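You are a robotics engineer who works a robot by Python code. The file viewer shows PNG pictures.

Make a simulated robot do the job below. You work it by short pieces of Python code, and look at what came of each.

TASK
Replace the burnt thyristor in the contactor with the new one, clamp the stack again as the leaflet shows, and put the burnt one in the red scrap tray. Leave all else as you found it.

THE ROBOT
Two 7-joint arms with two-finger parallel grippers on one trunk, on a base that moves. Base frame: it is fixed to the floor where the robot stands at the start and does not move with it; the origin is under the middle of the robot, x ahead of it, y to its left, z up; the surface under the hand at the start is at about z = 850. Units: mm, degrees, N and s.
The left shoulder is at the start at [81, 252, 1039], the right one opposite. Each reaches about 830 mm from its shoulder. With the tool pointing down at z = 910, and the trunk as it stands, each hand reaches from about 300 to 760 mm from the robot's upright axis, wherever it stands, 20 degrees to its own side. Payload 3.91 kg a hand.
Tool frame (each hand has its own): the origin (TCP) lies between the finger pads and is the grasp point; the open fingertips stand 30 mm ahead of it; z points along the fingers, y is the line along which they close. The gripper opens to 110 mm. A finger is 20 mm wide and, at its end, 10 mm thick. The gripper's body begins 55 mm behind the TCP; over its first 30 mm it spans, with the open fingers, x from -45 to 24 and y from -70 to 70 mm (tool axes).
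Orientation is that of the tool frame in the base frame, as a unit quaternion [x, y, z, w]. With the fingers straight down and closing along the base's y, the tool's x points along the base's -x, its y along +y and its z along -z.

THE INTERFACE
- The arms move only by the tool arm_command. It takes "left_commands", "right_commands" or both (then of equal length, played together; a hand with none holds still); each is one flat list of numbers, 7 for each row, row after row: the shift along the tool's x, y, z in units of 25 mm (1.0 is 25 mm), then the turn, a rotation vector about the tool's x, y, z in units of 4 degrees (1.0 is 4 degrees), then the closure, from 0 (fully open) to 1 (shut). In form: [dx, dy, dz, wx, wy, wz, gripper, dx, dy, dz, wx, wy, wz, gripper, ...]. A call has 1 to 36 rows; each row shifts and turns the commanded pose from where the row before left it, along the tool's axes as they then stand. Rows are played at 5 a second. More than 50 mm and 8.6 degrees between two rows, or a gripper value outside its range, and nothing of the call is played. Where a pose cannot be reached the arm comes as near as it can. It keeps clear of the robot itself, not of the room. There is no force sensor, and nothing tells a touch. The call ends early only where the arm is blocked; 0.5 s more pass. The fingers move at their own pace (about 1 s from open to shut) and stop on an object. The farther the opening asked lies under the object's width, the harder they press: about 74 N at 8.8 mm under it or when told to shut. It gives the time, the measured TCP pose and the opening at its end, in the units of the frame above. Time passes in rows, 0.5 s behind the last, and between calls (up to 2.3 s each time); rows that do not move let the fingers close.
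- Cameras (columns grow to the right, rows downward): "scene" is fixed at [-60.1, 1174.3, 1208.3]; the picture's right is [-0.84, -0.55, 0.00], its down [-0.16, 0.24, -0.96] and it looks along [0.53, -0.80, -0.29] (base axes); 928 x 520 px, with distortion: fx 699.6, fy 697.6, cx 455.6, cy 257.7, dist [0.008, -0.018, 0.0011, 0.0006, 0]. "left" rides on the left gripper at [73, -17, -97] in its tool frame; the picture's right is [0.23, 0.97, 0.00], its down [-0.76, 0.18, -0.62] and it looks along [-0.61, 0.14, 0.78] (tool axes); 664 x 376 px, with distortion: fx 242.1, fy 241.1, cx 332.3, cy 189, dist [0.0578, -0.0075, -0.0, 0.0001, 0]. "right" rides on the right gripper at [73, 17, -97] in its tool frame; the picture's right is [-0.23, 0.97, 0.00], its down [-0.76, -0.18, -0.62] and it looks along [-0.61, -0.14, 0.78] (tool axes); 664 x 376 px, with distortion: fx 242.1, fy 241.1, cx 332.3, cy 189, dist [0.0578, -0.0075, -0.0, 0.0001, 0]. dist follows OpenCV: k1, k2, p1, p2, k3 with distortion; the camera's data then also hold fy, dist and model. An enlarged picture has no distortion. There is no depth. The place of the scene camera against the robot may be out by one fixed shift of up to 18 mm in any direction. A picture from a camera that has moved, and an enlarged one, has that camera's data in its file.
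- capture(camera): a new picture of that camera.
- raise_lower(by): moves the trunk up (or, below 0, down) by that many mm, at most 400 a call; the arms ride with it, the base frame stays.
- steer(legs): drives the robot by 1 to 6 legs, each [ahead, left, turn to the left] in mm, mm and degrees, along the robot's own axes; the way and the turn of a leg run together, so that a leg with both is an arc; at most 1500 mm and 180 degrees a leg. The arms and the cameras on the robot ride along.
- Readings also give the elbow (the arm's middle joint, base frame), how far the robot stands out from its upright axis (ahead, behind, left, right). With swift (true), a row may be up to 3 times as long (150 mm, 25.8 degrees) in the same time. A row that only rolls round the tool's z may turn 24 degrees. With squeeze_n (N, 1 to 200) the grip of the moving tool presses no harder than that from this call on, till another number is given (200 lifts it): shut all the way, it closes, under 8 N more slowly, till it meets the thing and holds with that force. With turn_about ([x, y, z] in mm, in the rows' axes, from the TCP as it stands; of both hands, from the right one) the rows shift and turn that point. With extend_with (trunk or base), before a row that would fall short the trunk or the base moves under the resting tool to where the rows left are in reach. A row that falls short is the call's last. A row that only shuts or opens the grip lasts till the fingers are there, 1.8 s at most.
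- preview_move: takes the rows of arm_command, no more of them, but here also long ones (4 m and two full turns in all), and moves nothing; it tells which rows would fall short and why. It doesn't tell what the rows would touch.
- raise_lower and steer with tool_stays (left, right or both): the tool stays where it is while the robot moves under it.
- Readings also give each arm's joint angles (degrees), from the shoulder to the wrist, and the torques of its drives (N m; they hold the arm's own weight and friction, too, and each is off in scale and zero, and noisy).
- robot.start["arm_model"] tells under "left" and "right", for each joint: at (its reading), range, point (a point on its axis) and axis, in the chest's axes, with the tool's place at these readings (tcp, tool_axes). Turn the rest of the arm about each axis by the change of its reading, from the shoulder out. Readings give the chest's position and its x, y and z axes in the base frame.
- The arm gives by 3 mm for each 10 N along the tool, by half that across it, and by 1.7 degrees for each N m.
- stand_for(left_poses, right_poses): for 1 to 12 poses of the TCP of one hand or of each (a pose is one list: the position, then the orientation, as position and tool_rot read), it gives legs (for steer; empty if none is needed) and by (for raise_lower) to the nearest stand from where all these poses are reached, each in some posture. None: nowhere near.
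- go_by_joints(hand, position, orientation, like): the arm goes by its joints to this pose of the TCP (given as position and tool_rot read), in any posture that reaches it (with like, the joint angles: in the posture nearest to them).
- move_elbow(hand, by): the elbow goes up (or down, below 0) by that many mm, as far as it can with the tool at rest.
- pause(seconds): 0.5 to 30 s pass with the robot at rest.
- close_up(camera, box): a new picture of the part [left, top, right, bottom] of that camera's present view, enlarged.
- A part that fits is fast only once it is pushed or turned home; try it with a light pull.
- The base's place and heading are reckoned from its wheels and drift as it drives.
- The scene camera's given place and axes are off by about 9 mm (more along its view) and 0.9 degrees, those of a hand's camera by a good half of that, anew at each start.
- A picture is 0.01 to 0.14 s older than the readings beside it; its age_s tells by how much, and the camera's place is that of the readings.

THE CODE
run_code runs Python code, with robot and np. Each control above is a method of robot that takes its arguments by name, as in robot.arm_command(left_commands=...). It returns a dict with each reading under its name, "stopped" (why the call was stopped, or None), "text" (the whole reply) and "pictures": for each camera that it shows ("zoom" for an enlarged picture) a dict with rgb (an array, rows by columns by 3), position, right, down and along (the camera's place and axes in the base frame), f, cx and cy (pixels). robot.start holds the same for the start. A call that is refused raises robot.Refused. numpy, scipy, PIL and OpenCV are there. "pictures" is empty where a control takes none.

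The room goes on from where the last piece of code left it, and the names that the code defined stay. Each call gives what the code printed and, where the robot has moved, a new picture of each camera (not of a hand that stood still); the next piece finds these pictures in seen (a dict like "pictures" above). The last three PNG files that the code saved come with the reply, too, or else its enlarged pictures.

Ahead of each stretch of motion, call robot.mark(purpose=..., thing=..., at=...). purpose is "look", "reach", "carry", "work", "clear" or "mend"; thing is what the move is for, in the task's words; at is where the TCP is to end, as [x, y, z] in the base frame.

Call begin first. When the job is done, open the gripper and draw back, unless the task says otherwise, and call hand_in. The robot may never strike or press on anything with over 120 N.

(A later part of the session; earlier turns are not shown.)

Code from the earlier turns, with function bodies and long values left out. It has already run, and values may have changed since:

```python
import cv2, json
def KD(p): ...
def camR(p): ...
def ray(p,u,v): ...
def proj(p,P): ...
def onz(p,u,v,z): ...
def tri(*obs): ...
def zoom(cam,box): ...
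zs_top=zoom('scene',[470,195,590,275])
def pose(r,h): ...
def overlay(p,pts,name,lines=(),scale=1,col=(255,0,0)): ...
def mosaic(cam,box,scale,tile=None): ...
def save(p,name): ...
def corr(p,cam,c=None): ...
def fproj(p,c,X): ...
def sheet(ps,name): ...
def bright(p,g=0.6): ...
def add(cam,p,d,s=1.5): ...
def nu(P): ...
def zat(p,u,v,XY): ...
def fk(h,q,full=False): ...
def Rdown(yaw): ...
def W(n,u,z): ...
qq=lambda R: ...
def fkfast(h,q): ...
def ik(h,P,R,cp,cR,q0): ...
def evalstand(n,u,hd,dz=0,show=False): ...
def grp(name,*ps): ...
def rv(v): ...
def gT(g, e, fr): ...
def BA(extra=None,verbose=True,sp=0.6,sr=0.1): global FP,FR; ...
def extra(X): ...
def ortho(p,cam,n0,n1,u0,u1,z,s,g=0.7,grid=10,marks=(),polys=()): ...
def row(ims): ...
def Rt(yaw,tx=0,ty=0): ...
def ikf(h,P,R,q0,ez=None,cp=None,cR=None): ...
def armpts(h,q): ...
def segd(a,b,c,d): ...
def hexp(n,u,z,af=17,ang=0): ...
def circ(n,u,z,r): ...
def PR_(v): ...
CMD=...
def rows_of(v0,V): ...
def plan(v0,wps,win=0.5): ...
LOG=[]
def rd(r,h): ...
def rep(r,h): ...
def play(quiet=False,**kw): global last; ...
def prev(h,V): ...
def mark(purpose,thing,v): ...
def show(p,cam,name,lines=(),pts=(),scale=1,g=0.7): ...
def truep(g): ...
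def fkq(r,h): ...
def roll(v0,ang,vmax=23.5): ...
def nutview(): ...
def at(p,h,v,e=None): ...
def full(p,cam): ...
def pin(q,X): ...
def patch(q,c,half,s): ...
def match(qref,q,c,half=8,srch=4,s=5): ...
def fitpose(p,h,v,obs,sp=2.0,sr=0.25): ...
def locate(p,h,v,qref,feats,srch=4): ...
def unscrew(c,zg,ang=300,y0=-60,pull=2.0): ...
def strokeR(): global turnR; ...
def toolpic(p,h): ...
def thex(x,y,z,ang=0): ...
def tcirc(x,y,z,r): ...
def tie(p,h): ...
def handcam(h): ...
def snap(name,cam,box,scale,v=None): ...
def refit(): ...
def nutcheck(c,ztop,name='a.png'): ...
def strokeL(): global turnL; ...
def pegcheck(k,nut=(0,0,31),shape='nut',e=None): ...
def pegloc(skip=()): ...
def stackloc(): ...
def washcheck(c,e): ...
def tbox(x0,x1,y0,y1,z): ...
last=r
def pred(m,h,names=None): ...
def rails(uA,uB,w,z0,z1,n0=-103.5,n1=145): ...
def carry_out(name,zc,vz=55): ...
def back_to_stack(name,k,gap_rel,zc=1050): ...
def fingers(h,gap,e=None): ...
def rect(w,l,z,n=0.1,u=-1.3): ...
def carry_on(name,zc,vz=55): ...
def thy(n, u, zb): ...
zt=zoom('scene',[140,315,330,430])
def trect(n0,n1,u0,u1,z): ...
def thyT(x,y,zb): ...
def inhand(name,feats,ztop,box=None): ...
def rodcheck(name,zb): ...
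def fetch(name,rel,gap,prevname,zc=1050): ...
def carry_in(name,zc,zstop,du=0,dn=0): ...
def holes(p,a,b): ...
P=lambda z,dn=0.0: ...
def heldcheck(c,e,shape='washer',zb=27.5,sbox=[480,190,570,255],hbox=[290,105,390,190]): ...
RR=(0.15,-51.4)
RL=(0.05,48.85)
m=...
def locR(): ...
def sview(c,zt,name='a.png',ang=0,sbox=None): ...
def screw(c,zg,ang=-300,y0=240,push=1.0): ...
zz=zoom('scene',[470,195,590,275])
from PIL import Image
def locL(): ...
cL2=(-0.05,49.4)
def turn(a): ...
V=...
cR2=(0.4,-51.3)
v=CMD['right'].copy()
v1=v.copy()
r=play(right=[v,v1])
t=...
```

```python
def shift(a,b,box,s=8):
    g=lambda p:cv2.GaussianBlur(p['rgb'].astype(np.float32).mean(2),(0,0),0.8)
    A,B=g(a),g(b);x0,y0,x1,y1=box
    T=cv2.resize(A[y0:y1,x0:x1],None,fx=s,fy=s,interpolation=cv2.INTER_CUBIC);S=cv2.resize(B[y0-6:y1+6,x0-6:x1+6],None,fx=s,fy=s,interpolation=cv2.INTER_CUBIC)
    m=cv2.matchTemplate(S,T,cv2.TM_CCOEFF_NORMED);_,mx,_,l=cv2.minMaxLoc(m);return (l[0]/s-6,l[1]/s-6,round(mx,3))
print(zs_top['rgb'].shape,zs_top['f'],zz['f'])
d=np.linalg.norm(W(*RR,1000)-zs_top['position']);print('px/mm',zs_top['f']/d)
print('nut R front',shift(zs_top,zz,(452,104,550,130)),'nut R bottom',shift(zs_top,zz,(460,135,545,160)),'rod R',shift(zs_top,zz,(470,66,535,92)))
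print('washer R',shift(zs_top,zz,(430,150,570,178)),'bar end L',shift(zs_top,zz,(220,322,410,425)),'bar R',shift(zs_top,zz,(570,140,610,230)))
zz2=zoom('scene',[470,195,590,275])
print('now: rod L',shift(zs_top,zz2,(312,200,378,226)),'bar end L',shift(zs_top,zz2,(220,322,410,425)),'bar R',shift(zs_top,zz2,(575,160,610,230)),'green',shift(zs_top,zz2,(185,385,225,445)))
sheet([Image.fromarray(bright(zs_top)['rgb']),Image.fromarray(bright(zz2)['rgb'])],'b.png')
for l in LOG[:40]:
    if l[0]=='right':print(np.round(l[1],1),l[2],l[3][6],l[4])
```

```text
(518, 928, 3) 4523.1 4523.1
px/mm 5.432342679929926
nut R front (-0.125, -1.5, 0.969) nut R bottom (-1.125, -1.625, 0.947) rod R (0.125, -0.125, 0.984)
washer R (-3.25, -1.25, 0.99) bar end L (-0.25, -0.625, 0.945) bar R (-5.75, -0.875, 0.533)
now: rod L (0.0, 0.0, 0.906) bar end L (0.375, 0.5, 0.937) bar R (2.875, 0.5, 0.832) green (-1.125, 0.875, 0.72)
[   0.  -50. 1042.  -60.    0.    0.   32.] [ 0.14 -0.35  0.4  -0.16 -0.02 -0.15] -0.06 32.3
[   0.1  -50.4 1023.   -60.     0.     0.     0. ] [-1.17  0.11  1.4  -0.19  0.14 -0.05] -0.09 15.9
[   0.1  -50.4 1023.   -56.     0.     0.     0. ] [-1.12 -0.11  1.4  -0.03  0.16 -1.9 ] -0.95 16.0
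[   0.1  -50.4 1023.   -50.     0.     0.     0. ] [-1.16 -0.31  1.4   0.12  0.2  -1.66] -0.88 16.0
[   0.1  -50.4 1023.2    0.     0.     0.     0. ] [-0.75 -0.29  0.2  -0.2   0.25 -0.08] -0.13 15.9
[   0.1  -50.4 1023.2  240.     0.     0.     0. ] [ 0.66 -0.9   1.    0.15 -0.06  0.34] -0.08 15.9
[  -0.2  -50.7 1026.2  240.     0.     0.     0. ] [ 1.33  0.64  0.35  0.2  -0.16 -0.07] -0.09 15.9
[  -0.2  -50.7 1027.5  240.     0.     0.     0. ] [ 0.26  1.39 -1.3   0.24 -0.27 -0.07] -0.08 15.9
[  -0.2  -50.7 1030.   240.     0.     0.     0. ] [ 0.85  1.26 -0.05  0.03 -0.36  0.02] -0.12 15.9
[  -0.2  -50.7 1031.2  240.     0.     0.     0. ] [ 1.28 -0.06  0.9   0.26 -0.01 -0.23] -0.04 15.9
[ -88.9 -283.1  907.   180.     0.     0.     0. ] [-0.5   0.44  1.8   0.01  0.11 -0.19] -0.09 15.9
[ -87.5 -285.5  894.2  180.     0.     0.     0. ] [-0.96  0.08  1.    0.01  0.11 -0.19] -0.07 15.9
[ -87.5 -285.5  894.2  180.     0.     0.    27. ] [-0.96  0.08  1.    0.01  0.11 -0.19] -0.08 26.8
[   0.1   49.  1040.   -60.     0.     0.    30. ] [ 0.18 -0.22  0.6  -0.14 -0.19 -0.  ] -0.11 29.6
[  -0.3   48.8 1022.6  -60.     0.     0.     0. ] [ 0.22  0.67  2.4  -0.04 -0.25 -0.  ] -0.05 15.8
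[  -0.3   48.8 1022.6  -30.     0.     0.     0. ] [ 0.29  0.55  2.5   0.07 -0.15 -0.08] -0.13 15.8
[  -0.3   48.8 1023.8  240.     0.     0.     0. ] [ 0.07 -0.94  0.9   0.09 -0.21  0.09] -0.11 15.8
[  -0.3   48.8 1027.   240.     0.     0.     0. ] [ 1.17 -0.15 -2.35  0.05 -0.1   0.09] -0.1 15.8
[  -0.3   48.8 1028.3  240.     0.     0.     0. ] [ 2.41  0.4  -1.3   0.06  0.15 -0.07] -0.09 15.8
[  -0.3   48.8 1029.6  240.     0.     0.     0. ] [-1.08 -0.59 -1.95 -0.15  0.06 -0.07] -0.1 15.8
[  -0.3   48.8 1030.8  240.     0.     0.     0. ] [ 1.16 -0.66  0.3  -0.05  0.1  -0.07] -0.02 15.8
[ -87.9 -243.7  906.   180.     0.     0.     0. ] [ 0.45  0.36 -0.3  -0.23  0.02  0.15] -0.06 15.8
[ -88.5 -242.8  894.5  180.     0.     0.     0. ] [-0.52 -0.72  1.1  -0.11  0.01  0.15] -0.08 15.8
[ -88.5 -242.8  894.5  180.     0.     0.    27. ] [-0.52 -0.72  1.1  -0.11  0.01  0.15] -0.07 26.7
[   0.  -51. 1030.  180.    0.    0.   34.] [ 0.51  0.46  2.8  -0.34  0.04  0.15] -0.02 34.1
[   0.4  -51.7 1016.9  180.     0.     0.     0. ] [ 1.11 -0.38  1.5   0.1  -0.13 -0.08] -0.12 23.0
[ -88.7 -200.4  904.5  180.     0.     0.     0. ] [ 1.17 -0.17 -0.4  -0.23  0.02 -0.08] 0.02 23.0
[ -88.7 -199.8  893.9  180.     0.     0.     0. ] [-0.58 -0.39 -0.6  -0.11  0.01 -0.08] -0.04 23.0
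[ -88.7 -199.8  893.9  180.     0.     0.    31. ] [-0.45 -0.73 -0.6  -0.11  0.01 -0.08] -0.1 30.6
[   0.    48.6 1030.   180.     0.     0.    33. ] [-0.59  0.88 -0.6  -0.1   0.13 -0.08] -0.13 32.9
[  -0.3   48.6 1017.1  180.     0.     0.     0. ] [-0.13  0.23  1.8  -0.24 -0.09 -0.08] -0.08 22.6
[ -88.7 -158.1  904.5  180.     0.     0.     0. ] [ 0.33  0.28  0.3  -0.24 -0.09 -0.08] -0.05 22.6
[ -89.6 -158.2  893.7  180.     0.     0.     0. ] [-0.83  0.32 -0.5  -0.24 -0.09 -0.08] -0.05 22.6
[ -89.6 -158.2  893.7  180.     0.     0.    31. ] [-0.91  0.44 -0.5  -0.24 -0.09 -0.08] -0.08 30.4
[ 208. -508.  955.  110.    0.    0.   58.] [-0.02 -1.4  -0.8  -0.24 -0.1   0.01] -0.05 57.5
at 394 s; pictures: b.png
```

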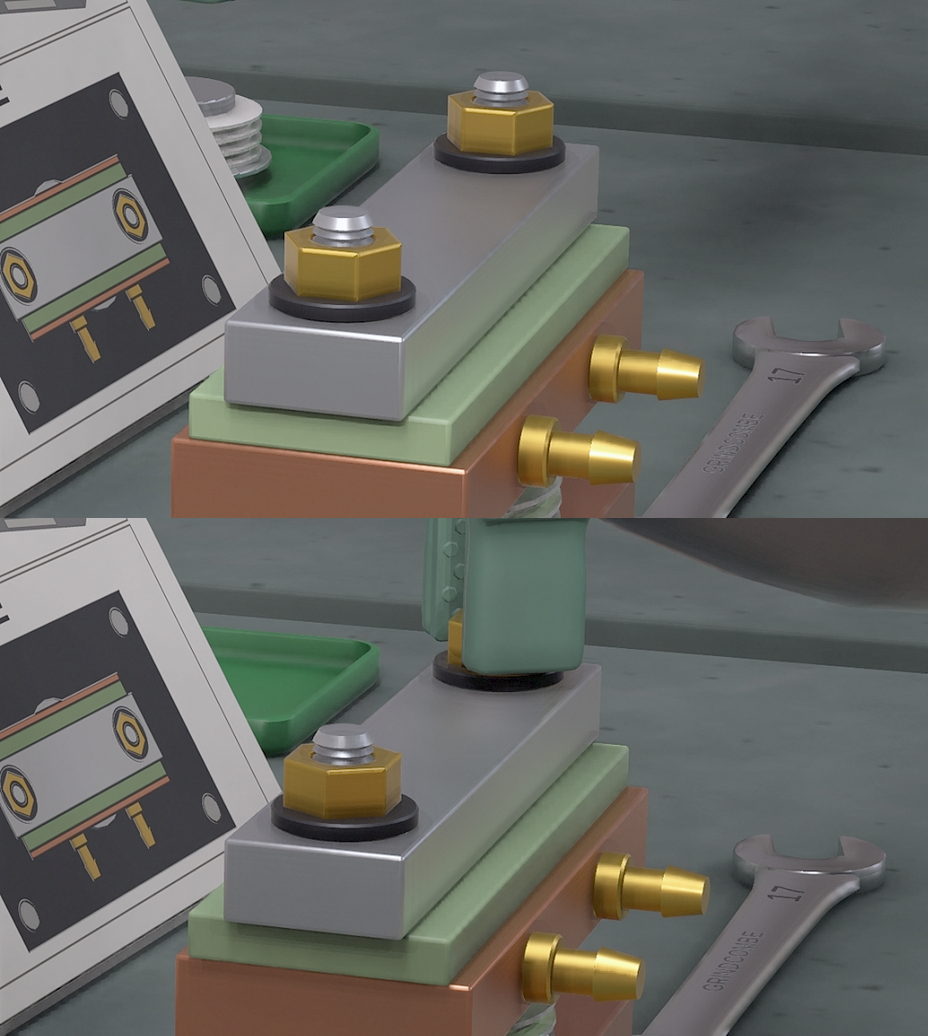

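```python
t,er=turn(-25)
while abs(t)<0.92 and CMD['right'][3]>-45 and r['right_finger_gap']<17:
    t,er=turn(-12 if abs(t)<0.8 else -7)
zs,zh=sview(RR,999.4)
```

```text
yaw 5.0 err [-0.65 -0.4   1.3   0.11 -0.12  1.39] tau7 0.76 gap 15.8 q7 76.0
yaw -2.0 err [-0.77 -0.48  1.3   0.2  -0.26  1.57] tau7 0.94 gap 16.2 q7 83.8
at 396 s; pictures: scene, right, a.png
```

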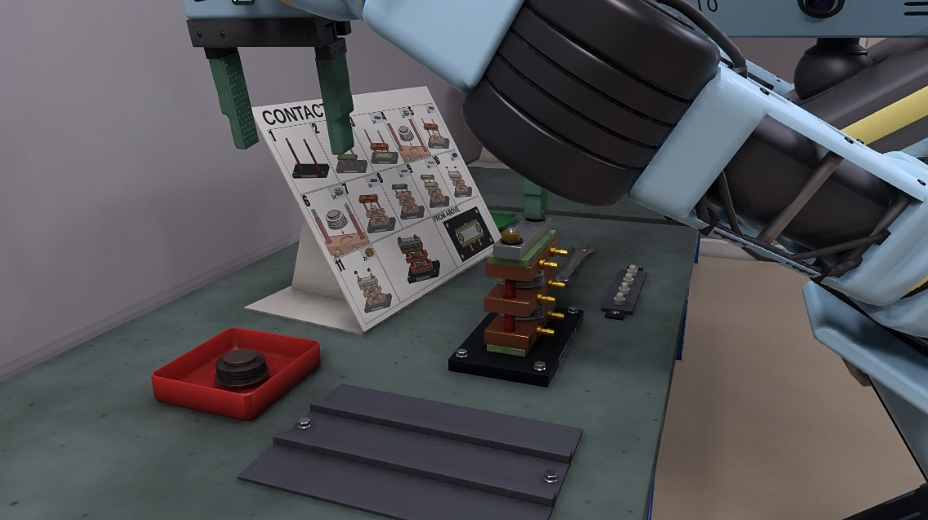

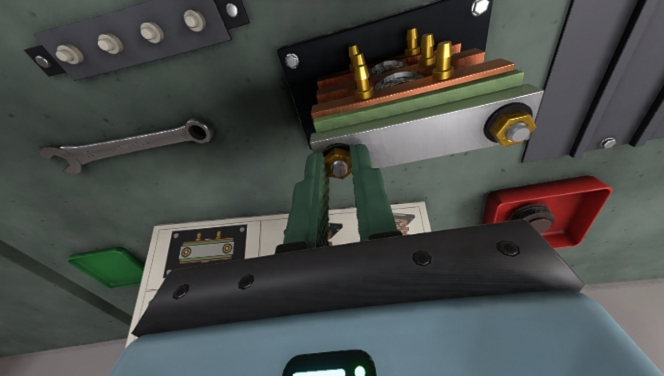

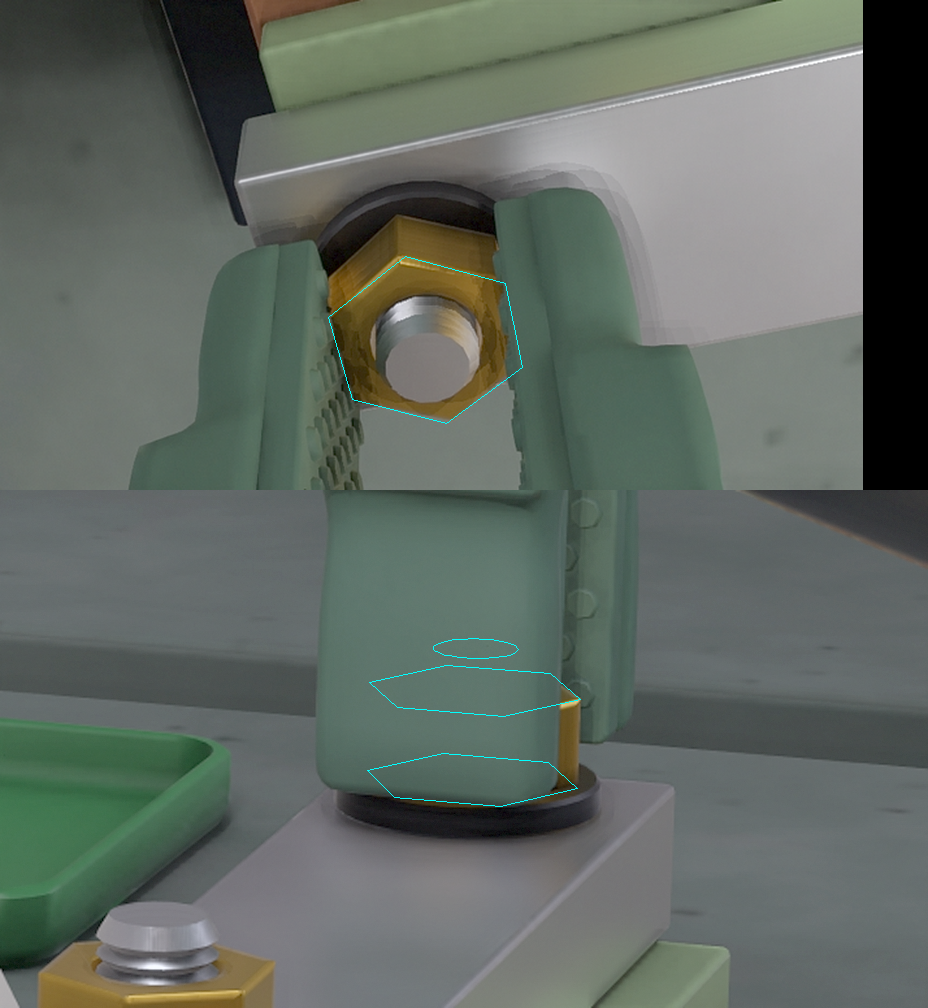

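```python
v=CMD['right'].copy();v[6]=27
mark('clear','nut',[*cR2,1044])
r=play(right=[v],quiet=True)
cL2=(-0.1,49.1)
mark('reach','nut',[*cL2,1022.3])
V=plan(CMD['right'],[([*cR2,1046,2,0,0,27],60,40),([*cL2,1046,30,0,0,27],120,40),([*cL2,1022.3,30,0,0,27],45,40)],win=0.4)
r=play(right=V)
zs,zh=sview(RL,999.55)
```

```text
t=399.3 right cmd [  -0.1   49.1 1022.3   30.     0.     0.    27. ] err [ 0.65  0.44  0.3  -0.02  0.11 -0.16] gap 27.2 
    q [149.8, -10.2, -90.6, 71.5, 116.3, -93.2, 52.3] tau [13.74, 4.58, 9.32, -5.09, -0.06, -0.15, -0.03] chest z 1051.2
at 399 s; pictures: scene, right, a.png
```

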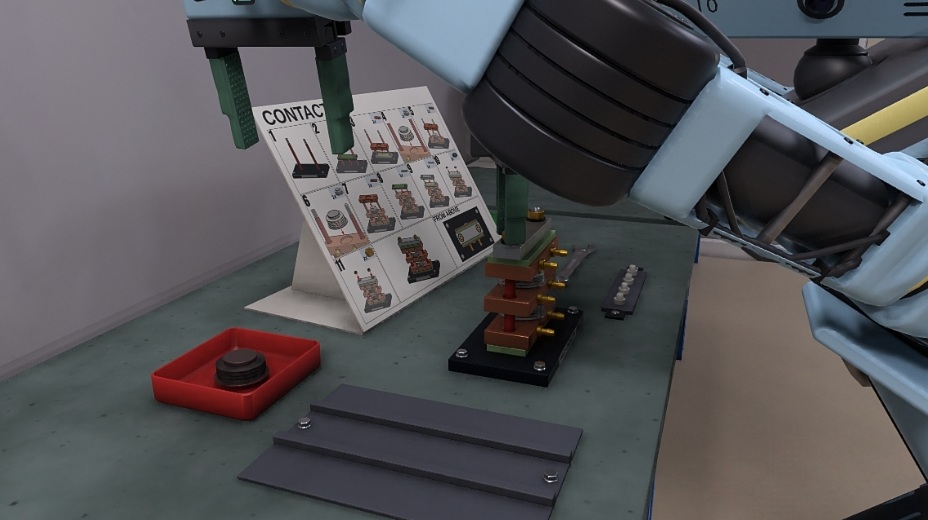

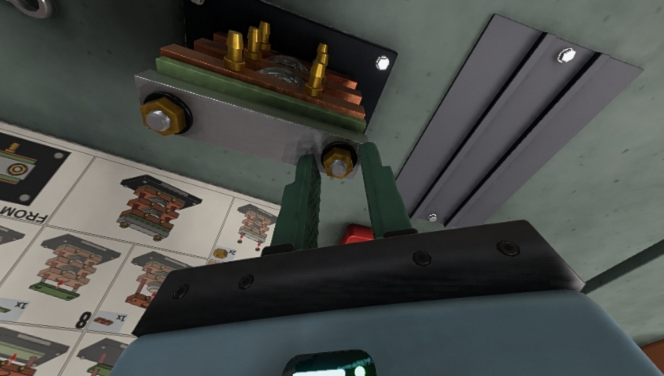

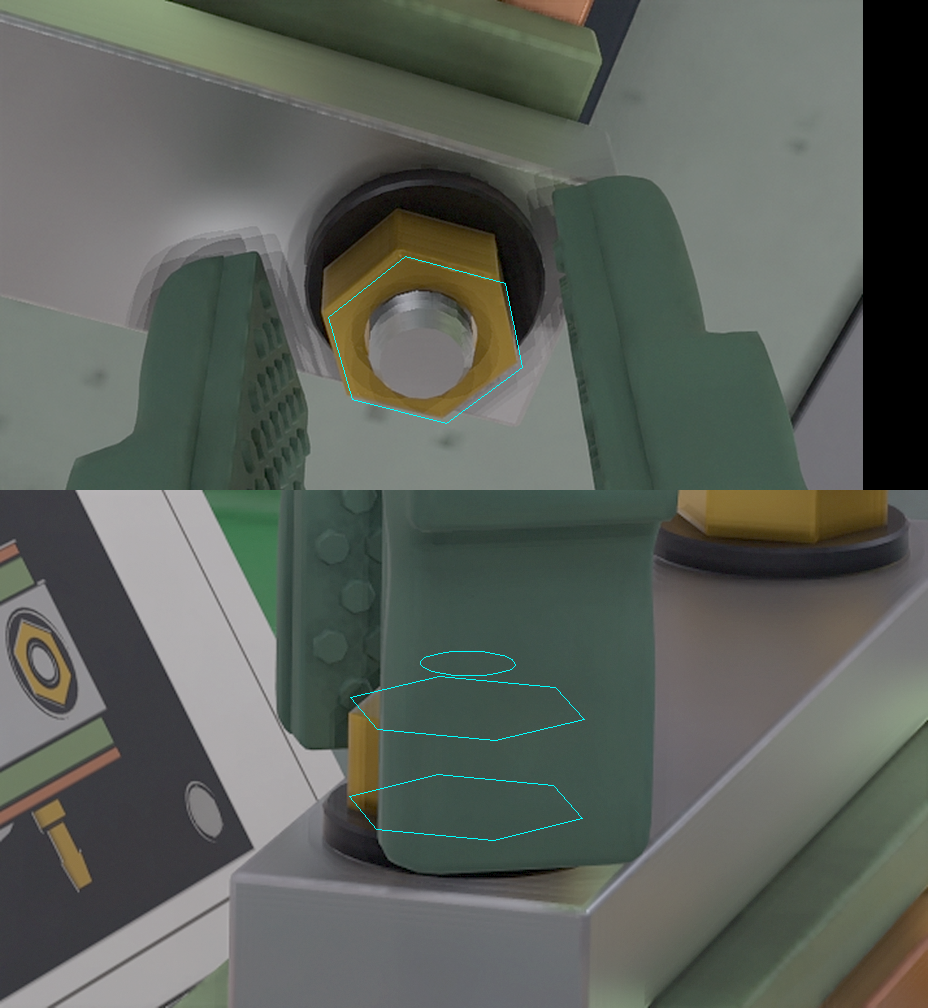

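```python
mark('work','nut',[*cL2,1022.3])
v=CMD['right'].copy();v[6]=0
r=play(right=[v])
t,er=turn(-20)
while abs(t)<0.95 and CMD['right'][3]>-45 and last['right_finger_gap']<16.8:
    t,er=turn(-12 if abs(t)<0.7 else -7)
zs,zh=sview(RL,999.4)
```

```text
t=399.8 right cmd [  -0.1   49.1 1022.3   30.     0.     0.     0. ] err [ 0.88  0.08  0.1  -0.02  0.11 -0.16] gap 15.9 
    q [149.8, -10.2, -90.6, 71.6, 116.2, -93.2, 52.4] tau [13.87, 3.92, 9.51, -5.08, 0.11, 0.16, -0.1] chest z 1051.1
yaw 10.0 err [ 0.9  -0.75  0.1  -0.   -0.23  1.76] tau7 0.85 gap 16.0 q7 69.9
yaw 3.0 err [ 0.69 -0.8   0.1   0.1  -0.24  1.66] tau7 0.95 gap 16.2 q7 76.8
at 401 s; pictures: scene, right, a.png
```

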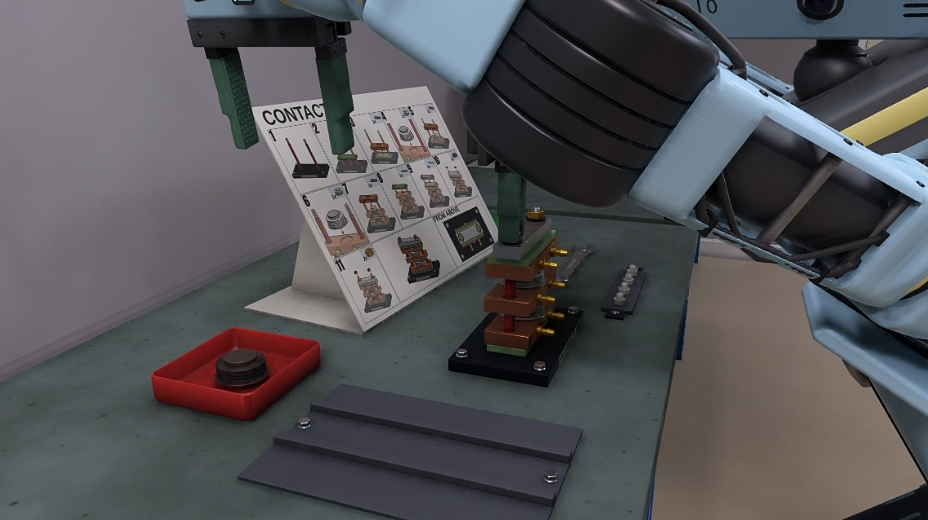

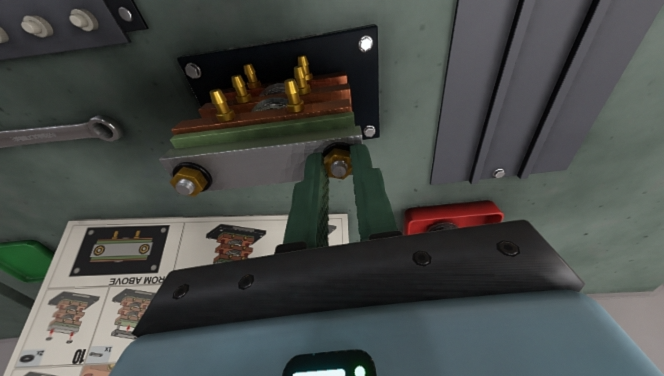

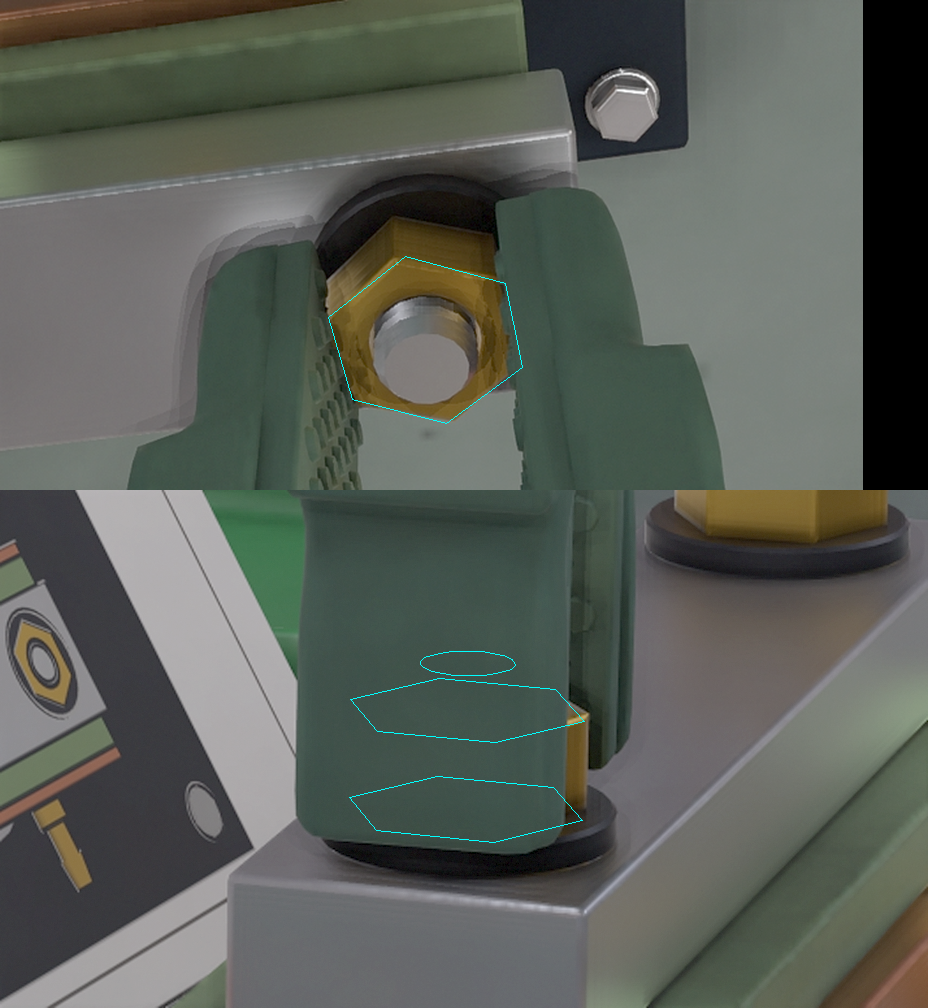

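```python
v=CMD['right'].copy();v[6]=28
end=[-80,-150,1110,20,0,0,110]
mark('clear','nut',end)
V=np.vstack([[v],plan(v,[([*cL2,1058,3,0,0,34],80),(end,170)])])
r=play(right=V)
zz3=zoom('scene',[470,195,590,275])
sheet([Image.fromarray(bright(zs_top)['rgb']),Image.fromarray(bright(zz3)['rgb'])],'b.png')
print('bar end L',shift(zs_top,zz3,(220,322,410,425)),'nutR',shift(zs_top,zz3,(452,104,550,130)),'nutL',shift(zs_top,zz3,(290,240,398,275)))
m=mosaic('scene',[430,195,610,395],5);save(bright(m,0.7),'a.png')
zt=zoom('scene',[135,310,335,425]);save(bright(zt,0.8),'c.png')
```

```text
time_s: 403.6
left_position: [372.0, 784.5, 1138.4]
left_tool_rot: [0.626, 0.773, -0.067, 0.081]
left_finger_gap: 79.4
left_joint angles: [154.4, 43.6, -90.0, 64.2, 114.0, -113.3, -61.2]
left_joint torques: [14.89, -4.44, 5.8, -1.14, 0.14, 0.22, -0.03]
left_elbow: [99.0, 850.7, 1172.8]
right_position: [274.8, 451.0, 1083.2]
right_tool_rot: [-0.208, 0.978, 0.0, -0.001]
right_finger_gap: 81.0
right_joint angles: [158.1, 8.0, -87.3, 92.5, 124.5, -95.2, 75.2]
right_joint torques: [11.94, 2.35, 8.96, -6.56, 0.09, -0.08, -0.07]
right_elbow: [297.6, 144.3, 1228.4]
right hand out of reach, approached as far as the arm can: row 9 (row 9: the arm would meet the robot's body; short by 25.0 mm and 2.0 degrees)
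right joints allow a turn about the tool's z of: [100.0, 0.0]
trunk travel left (down, up): [-300.0, 214.0]
robot x, y, heading: [-106.0, 330.5, 12.2]
stands out: [618.0, 316.0, 523.0, 325.0]
chest position: [-43.3, 346.6, 1049.3]
chest axes: [[0.8138, 0.1754, -0.5541], [-0.2108, 0.9775, -0.0003], [0.5416, 0.1171, 0.8325]]
Traceback (most recent call last):
  File "code122", line 5, in <module>
    r=play(right=V)
  File "code21", line 44, in play
    if r['stopped'] or 'short' in r['text']:print(r['text']);raise RuntimeError('stopped: '+str(r['stopped']))
                                                             ^^^^^^^^^^^^^^^^^^^^^^^^^^^^^^^^^^^^^^^^^^^^^^^^^
RuntimeError: stopped: None
at 404 s; pictures: scene, right
```

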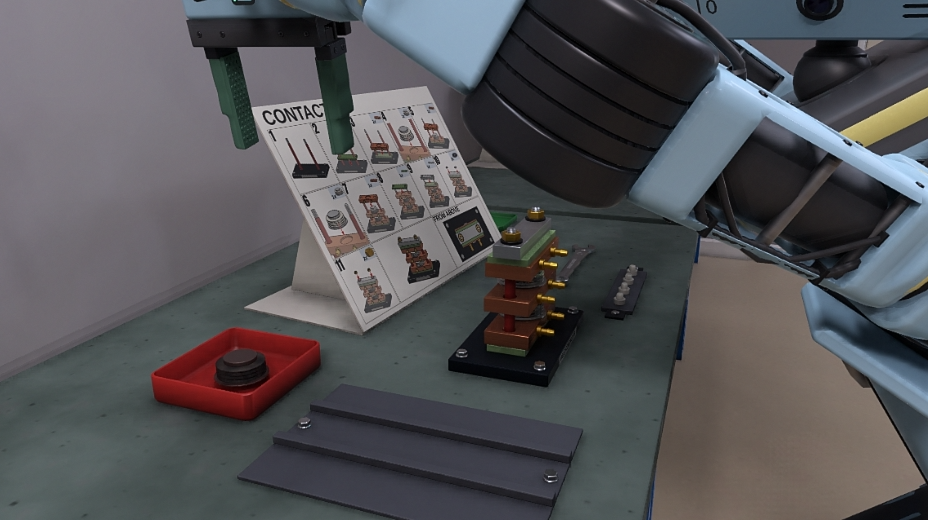

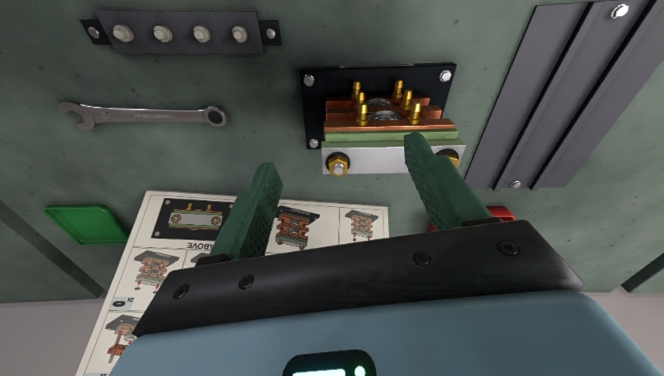

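```python
P=np.array(last['right_position']);print(nu(P),rd(last,'right'))
CMD['right']=np.array([*nu(P)[:2],P[2],0,0,0,81.]);er=rd(last,'right');print(er);CMD['right'][3]+=er[5];print(CMD['right'],rd(last,'right'))
zz3=zoom('scene',[470,195,590,275])
sheet([Image.fromarray(bright(zs_top)['rgb']),Image.fromarray(bright(zz3)['rgb'])],'b.png')
print('bar end L',shift(zs_top,zz3,(220,322,410,425)),'nutR',shift(zs_top,zz3,(452,104,550,130)),'nutL',shift(zs_top,zz3,(290,240,398,275)))
m=mosaic('scene',[430,195,610,395],5);save(bright(m,0.7),'a.png')
zt=zoom('scene',[135,310,335,425]);save(bright(zt,0.8),'c.png')
end=[-20,-170,1140,CMD['right'][3]+20,0,0,110]
V=plan(CMD['right'],[(end,150)]);print(prev('right',V))
```

```text
[ -40.25  -52.12 1083.2 ] [ 39.75  97.88 -26.8   -0.01   0.11  -8.24]
[ 0.    0.    0.    0.01  0.11 11.76]
[ -40.25  -52.12 1083.2    11.76    0.      0.     81.  ] [0.   0.   0.   0.   0.11 0.  ]
bar end L (-0.875, 0.5, 0.935) nutR (1.375, 0.625, 0.958) nutL (1.0, 0.25, 0.868)
right hand would fall short: row 1, 2, 3, 4, 5, 6, 7 (row 1: the arm would meet the robot's body; short by 6.0 mm and 1.0 degrees; another posture of the arm reaches the last pose; with extend_with the robot looks for a place from which the rows are in reach)
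None
at 404 s; pictures: scene, b.png, a.png, c.png
```

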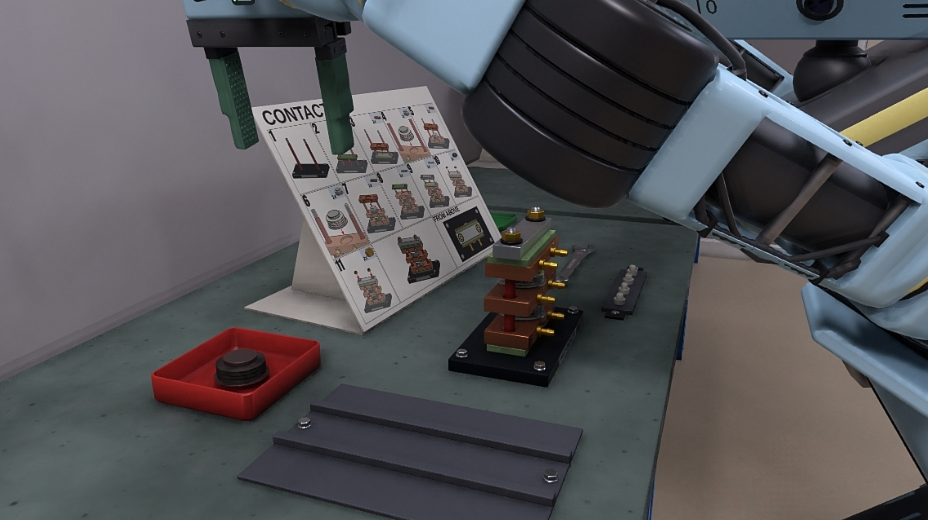

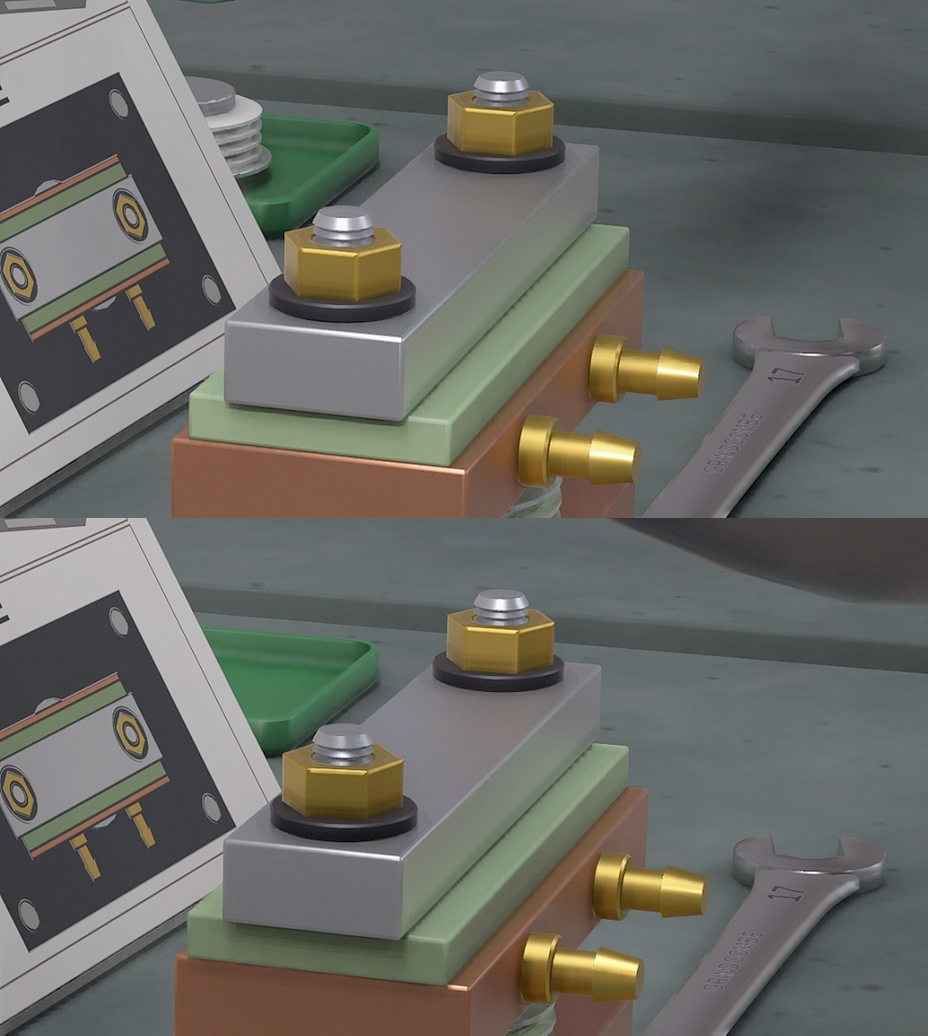

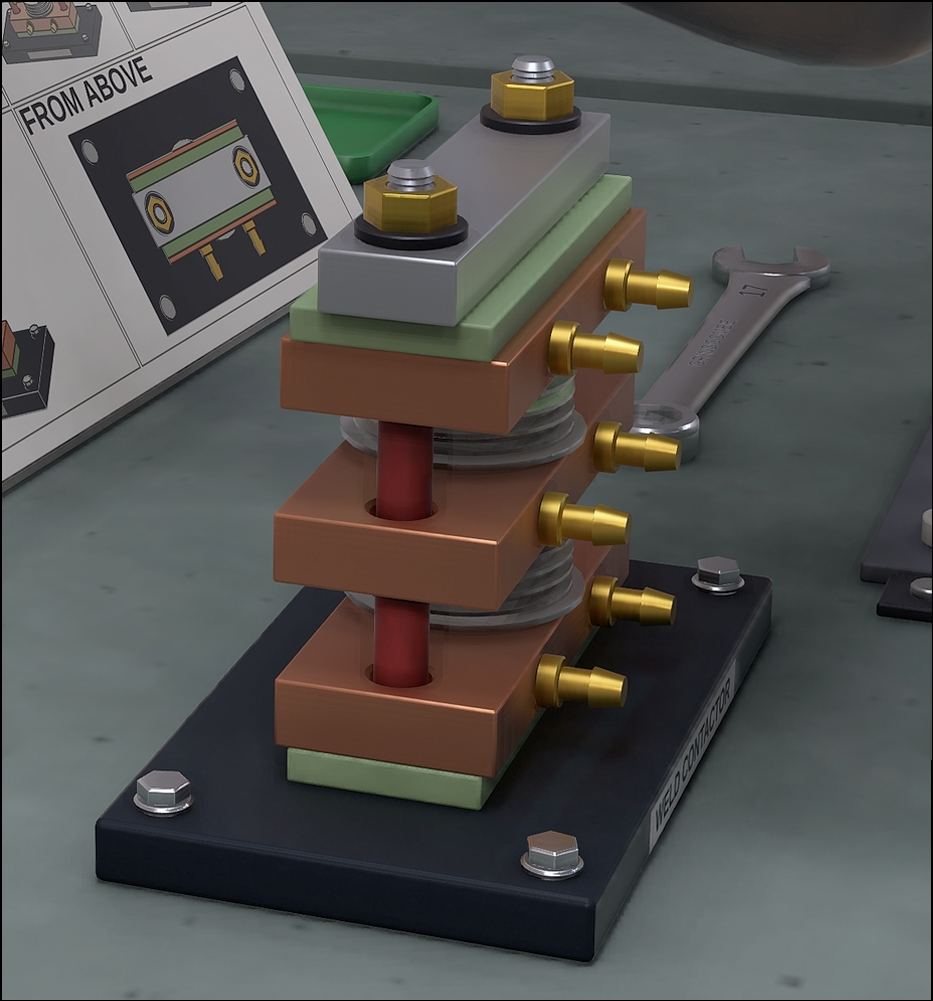

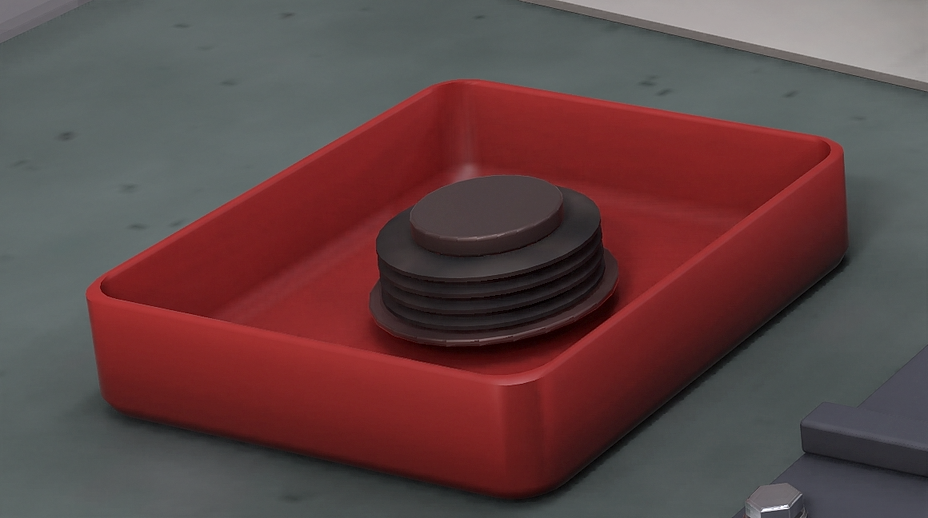

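```python
y=CMD['right'][3]
for end in ([0,-170,1130,y,0,0,110],[20,-180,1130,y,0,0,110],[0,-190,1100,y,0,0,110],[40,-170,1140,y-15,0,0,110],[-20,-190,1090,y-10,0,0,110]):
    V=plan(CMD['right'],[(end,150)]);print(end);prev('right',V)
```

```text
[0, -170, 1130, np.float64(11.763412691170839), 0, 0, 110]
right hand would fall short: row 1, 2, 3, 4, 5, 6, 7 (row 1: the arm would meet the robot's body; short by 5.0 mm and 0.0 degrees; another posture of the arm reaches the last pose; with extend_with the robot looks for a place from which the rows are in reach)
[20, -180, 1130, np.float64(11.763412691170839), 0, 0, 110]
right hand would fall short: row 1, 2, 3, 4, 5, 6, 7, 8 (row 1: the arm would meet the robot's body; short by 5.0 mm and 0.0 degrees; another posture of the arm reaches the last pose; with extend_with the robot looks for a place from which the rows are in reach)
[0, -190, 1100, np.float64(11.763412691170839), 0, 0, 110]
right hand would fall short: row 1, 2, 3, 4, 5, 6, 7, 8 (row 1: the arm would meet the robot's body; short by 5.0 mm and 0.0 degrees; another posture of the arm reaches the last pose; with extend_with the robot looks for a place from which the rows are in reach)
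[40, -170, 1140, np.float64(-3.2365873088291615), 0, 0, 110]
right hand would fall short: row 1, 2, 3, 4, 5, 6, 7, 8 (row 1: the arm would meet the robot's body; short by 4.0 mm and 0.0 degrees; another posture of the arm reaches the last pose; with extend_with the robot looks for a place from which the rows are in reach)
[-20, -190, 1090, np.float64(1.7634126911708385), 0, 0, 110]
right hand would fall short: row 1, 2, 3, 4, 5, 6, 7, 8 (row 1: the arm would meet the robot's body; short by 4.0 mm and 0.0 degrees; another posture of the arm reaches the last pose; with extend_with the robot looks for a place from which the rows are in reach)
at 404 s; pictures: scene
```

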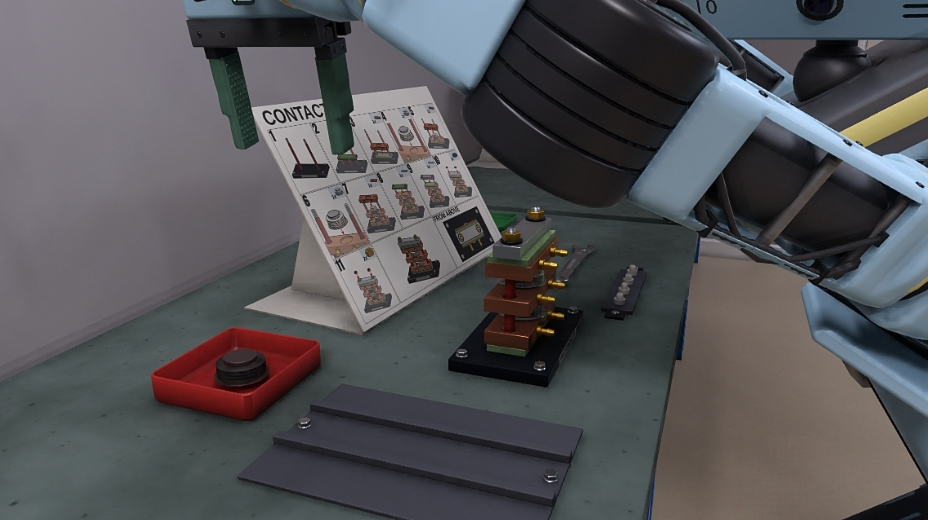

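```python
c0=CMD['right']
for wps in ([([15,-52,1083,y,0,0,110],120)],[([10,-56,1078,y,0,0,100],120),([25,-200,1100,y,0,0,110],160)],[([0,-52,1070,y,0,0,100],120),([20,-210,1075,y,0,0,110],160)],[([20,-52,1085,y,0,0,100],120),([40,-200,1130,y,0,0,110],160)]):
    V=plan(c0,wps);print([w[0][:3] for w in wps]);prev('right',V)
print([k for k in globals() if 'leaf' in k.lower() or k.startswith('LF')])
```

```text
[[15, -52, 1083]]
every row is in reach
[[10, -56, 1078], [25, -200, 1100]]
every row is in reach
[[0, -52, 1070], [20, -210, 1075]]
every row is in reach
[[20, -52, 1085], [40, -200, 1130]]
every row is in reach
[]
at 404 s; pictures: scene
```

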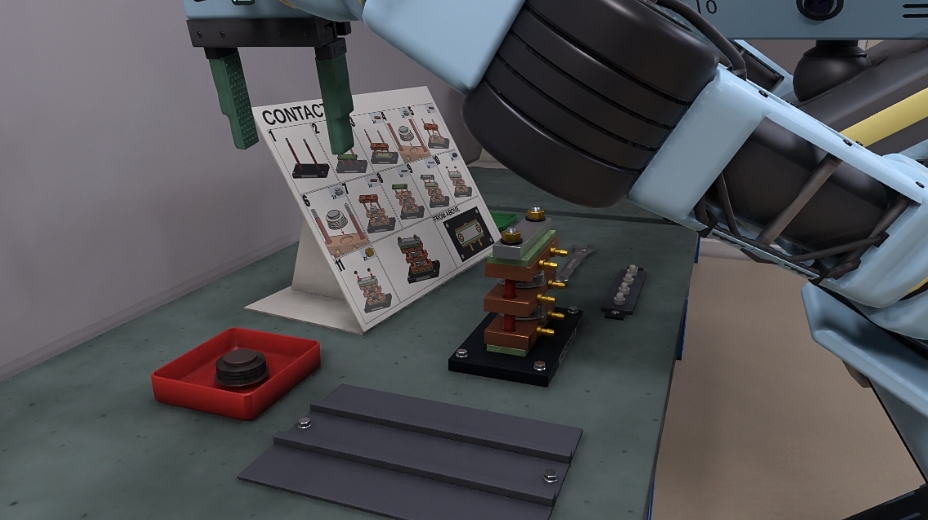

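```python
end=[25,-200,1100,y,0,0,110]
mark('clear','nut',end)
r=play(right=plan(CMD['right'],[([10,-56,1080,y,0,0,100],120),(end,160)]))
zz4=zoom('scene',[470,195,590,275])
print('nutR',shift(zz3,zz4,(452,104,550,130)),'nutL',shift(zz3,zz4,(290,240,398,275)),'bar',shift(zz3,zz4,(220,322,410,425)))
s0=robot.start['pictures']['scene']['rgb'];s1=robot.capture(camera='scene')['pictures']['scene']['rgb']
sheet([Image.fromarray(s0),Image.fromarray(s1)],'a.png')
m=mosaic('right',[380,40,600,220],4);save(bright(m,0.7),'b.png')
```

```text
t=406.1 right cmd [  25.   -200.   1100.     11.76    0.      0.    110.  ] err [-0.13 -0.42  0.3   0.    0.   -0.11] gap 109.3 
    q [156.1, 28.4, -88.6, 95.1, 120.5, -103.4, 59.0] tau [12.89, -1.83, 9.37, -5.47, 0.02, -0.1, -0.03] chest z 1051.0
nutR (0.0, 0.0, 0.998) nutL (0.0, 0.0, 0.999) bar (0.0, 0.0, 1.0)
at 406 s; pictures: scene, right, a.png, b.png
```

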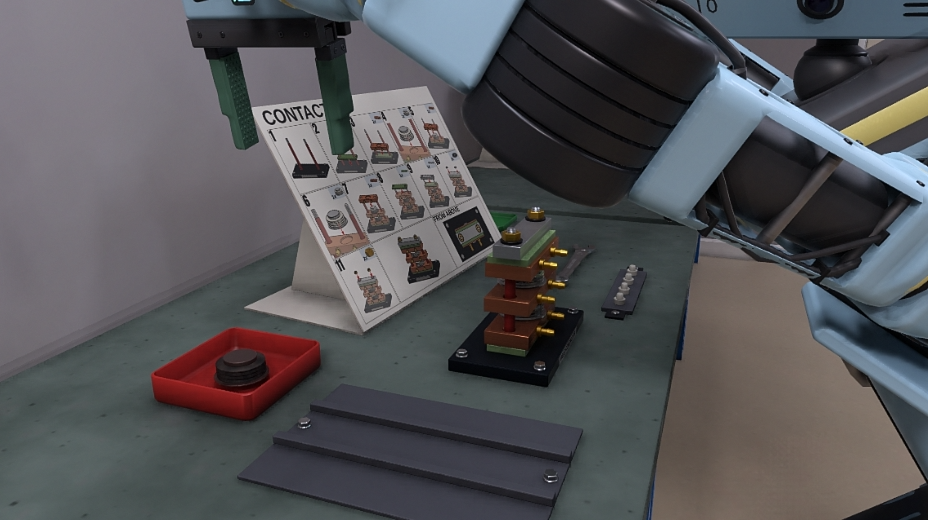

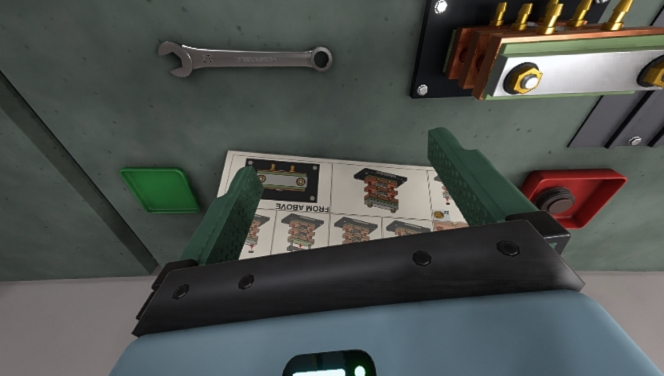

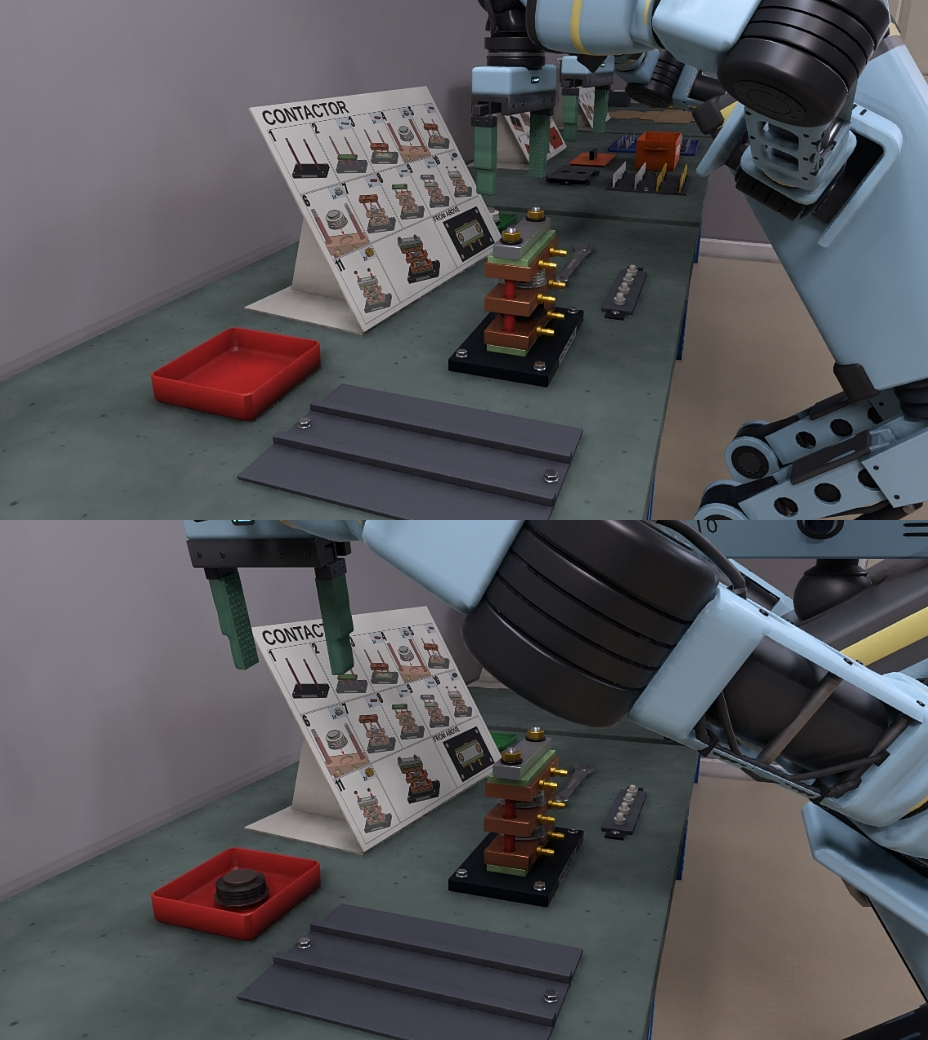

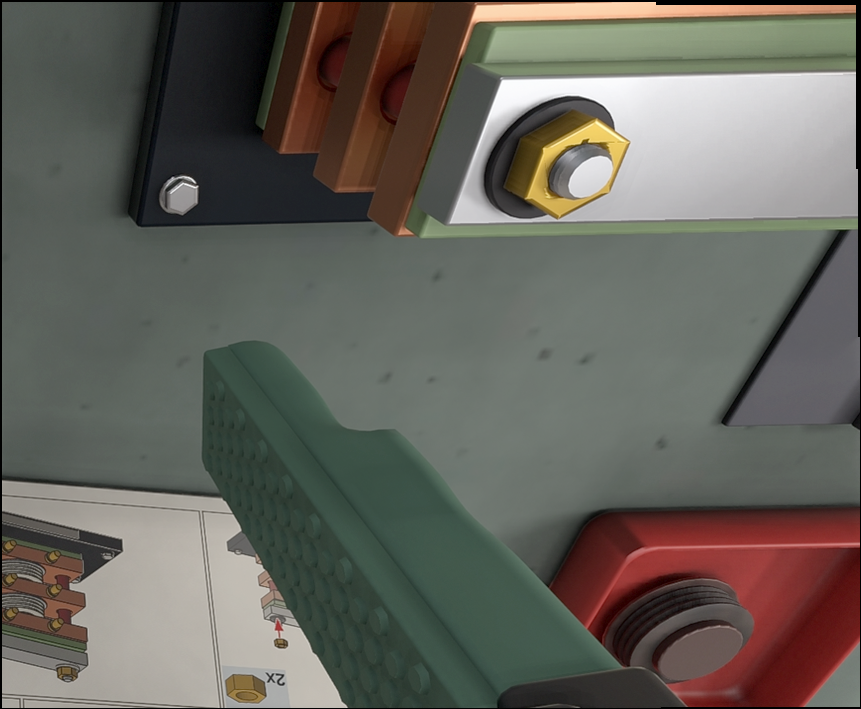

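Request:
hand_in()

```text
Handed in.
```

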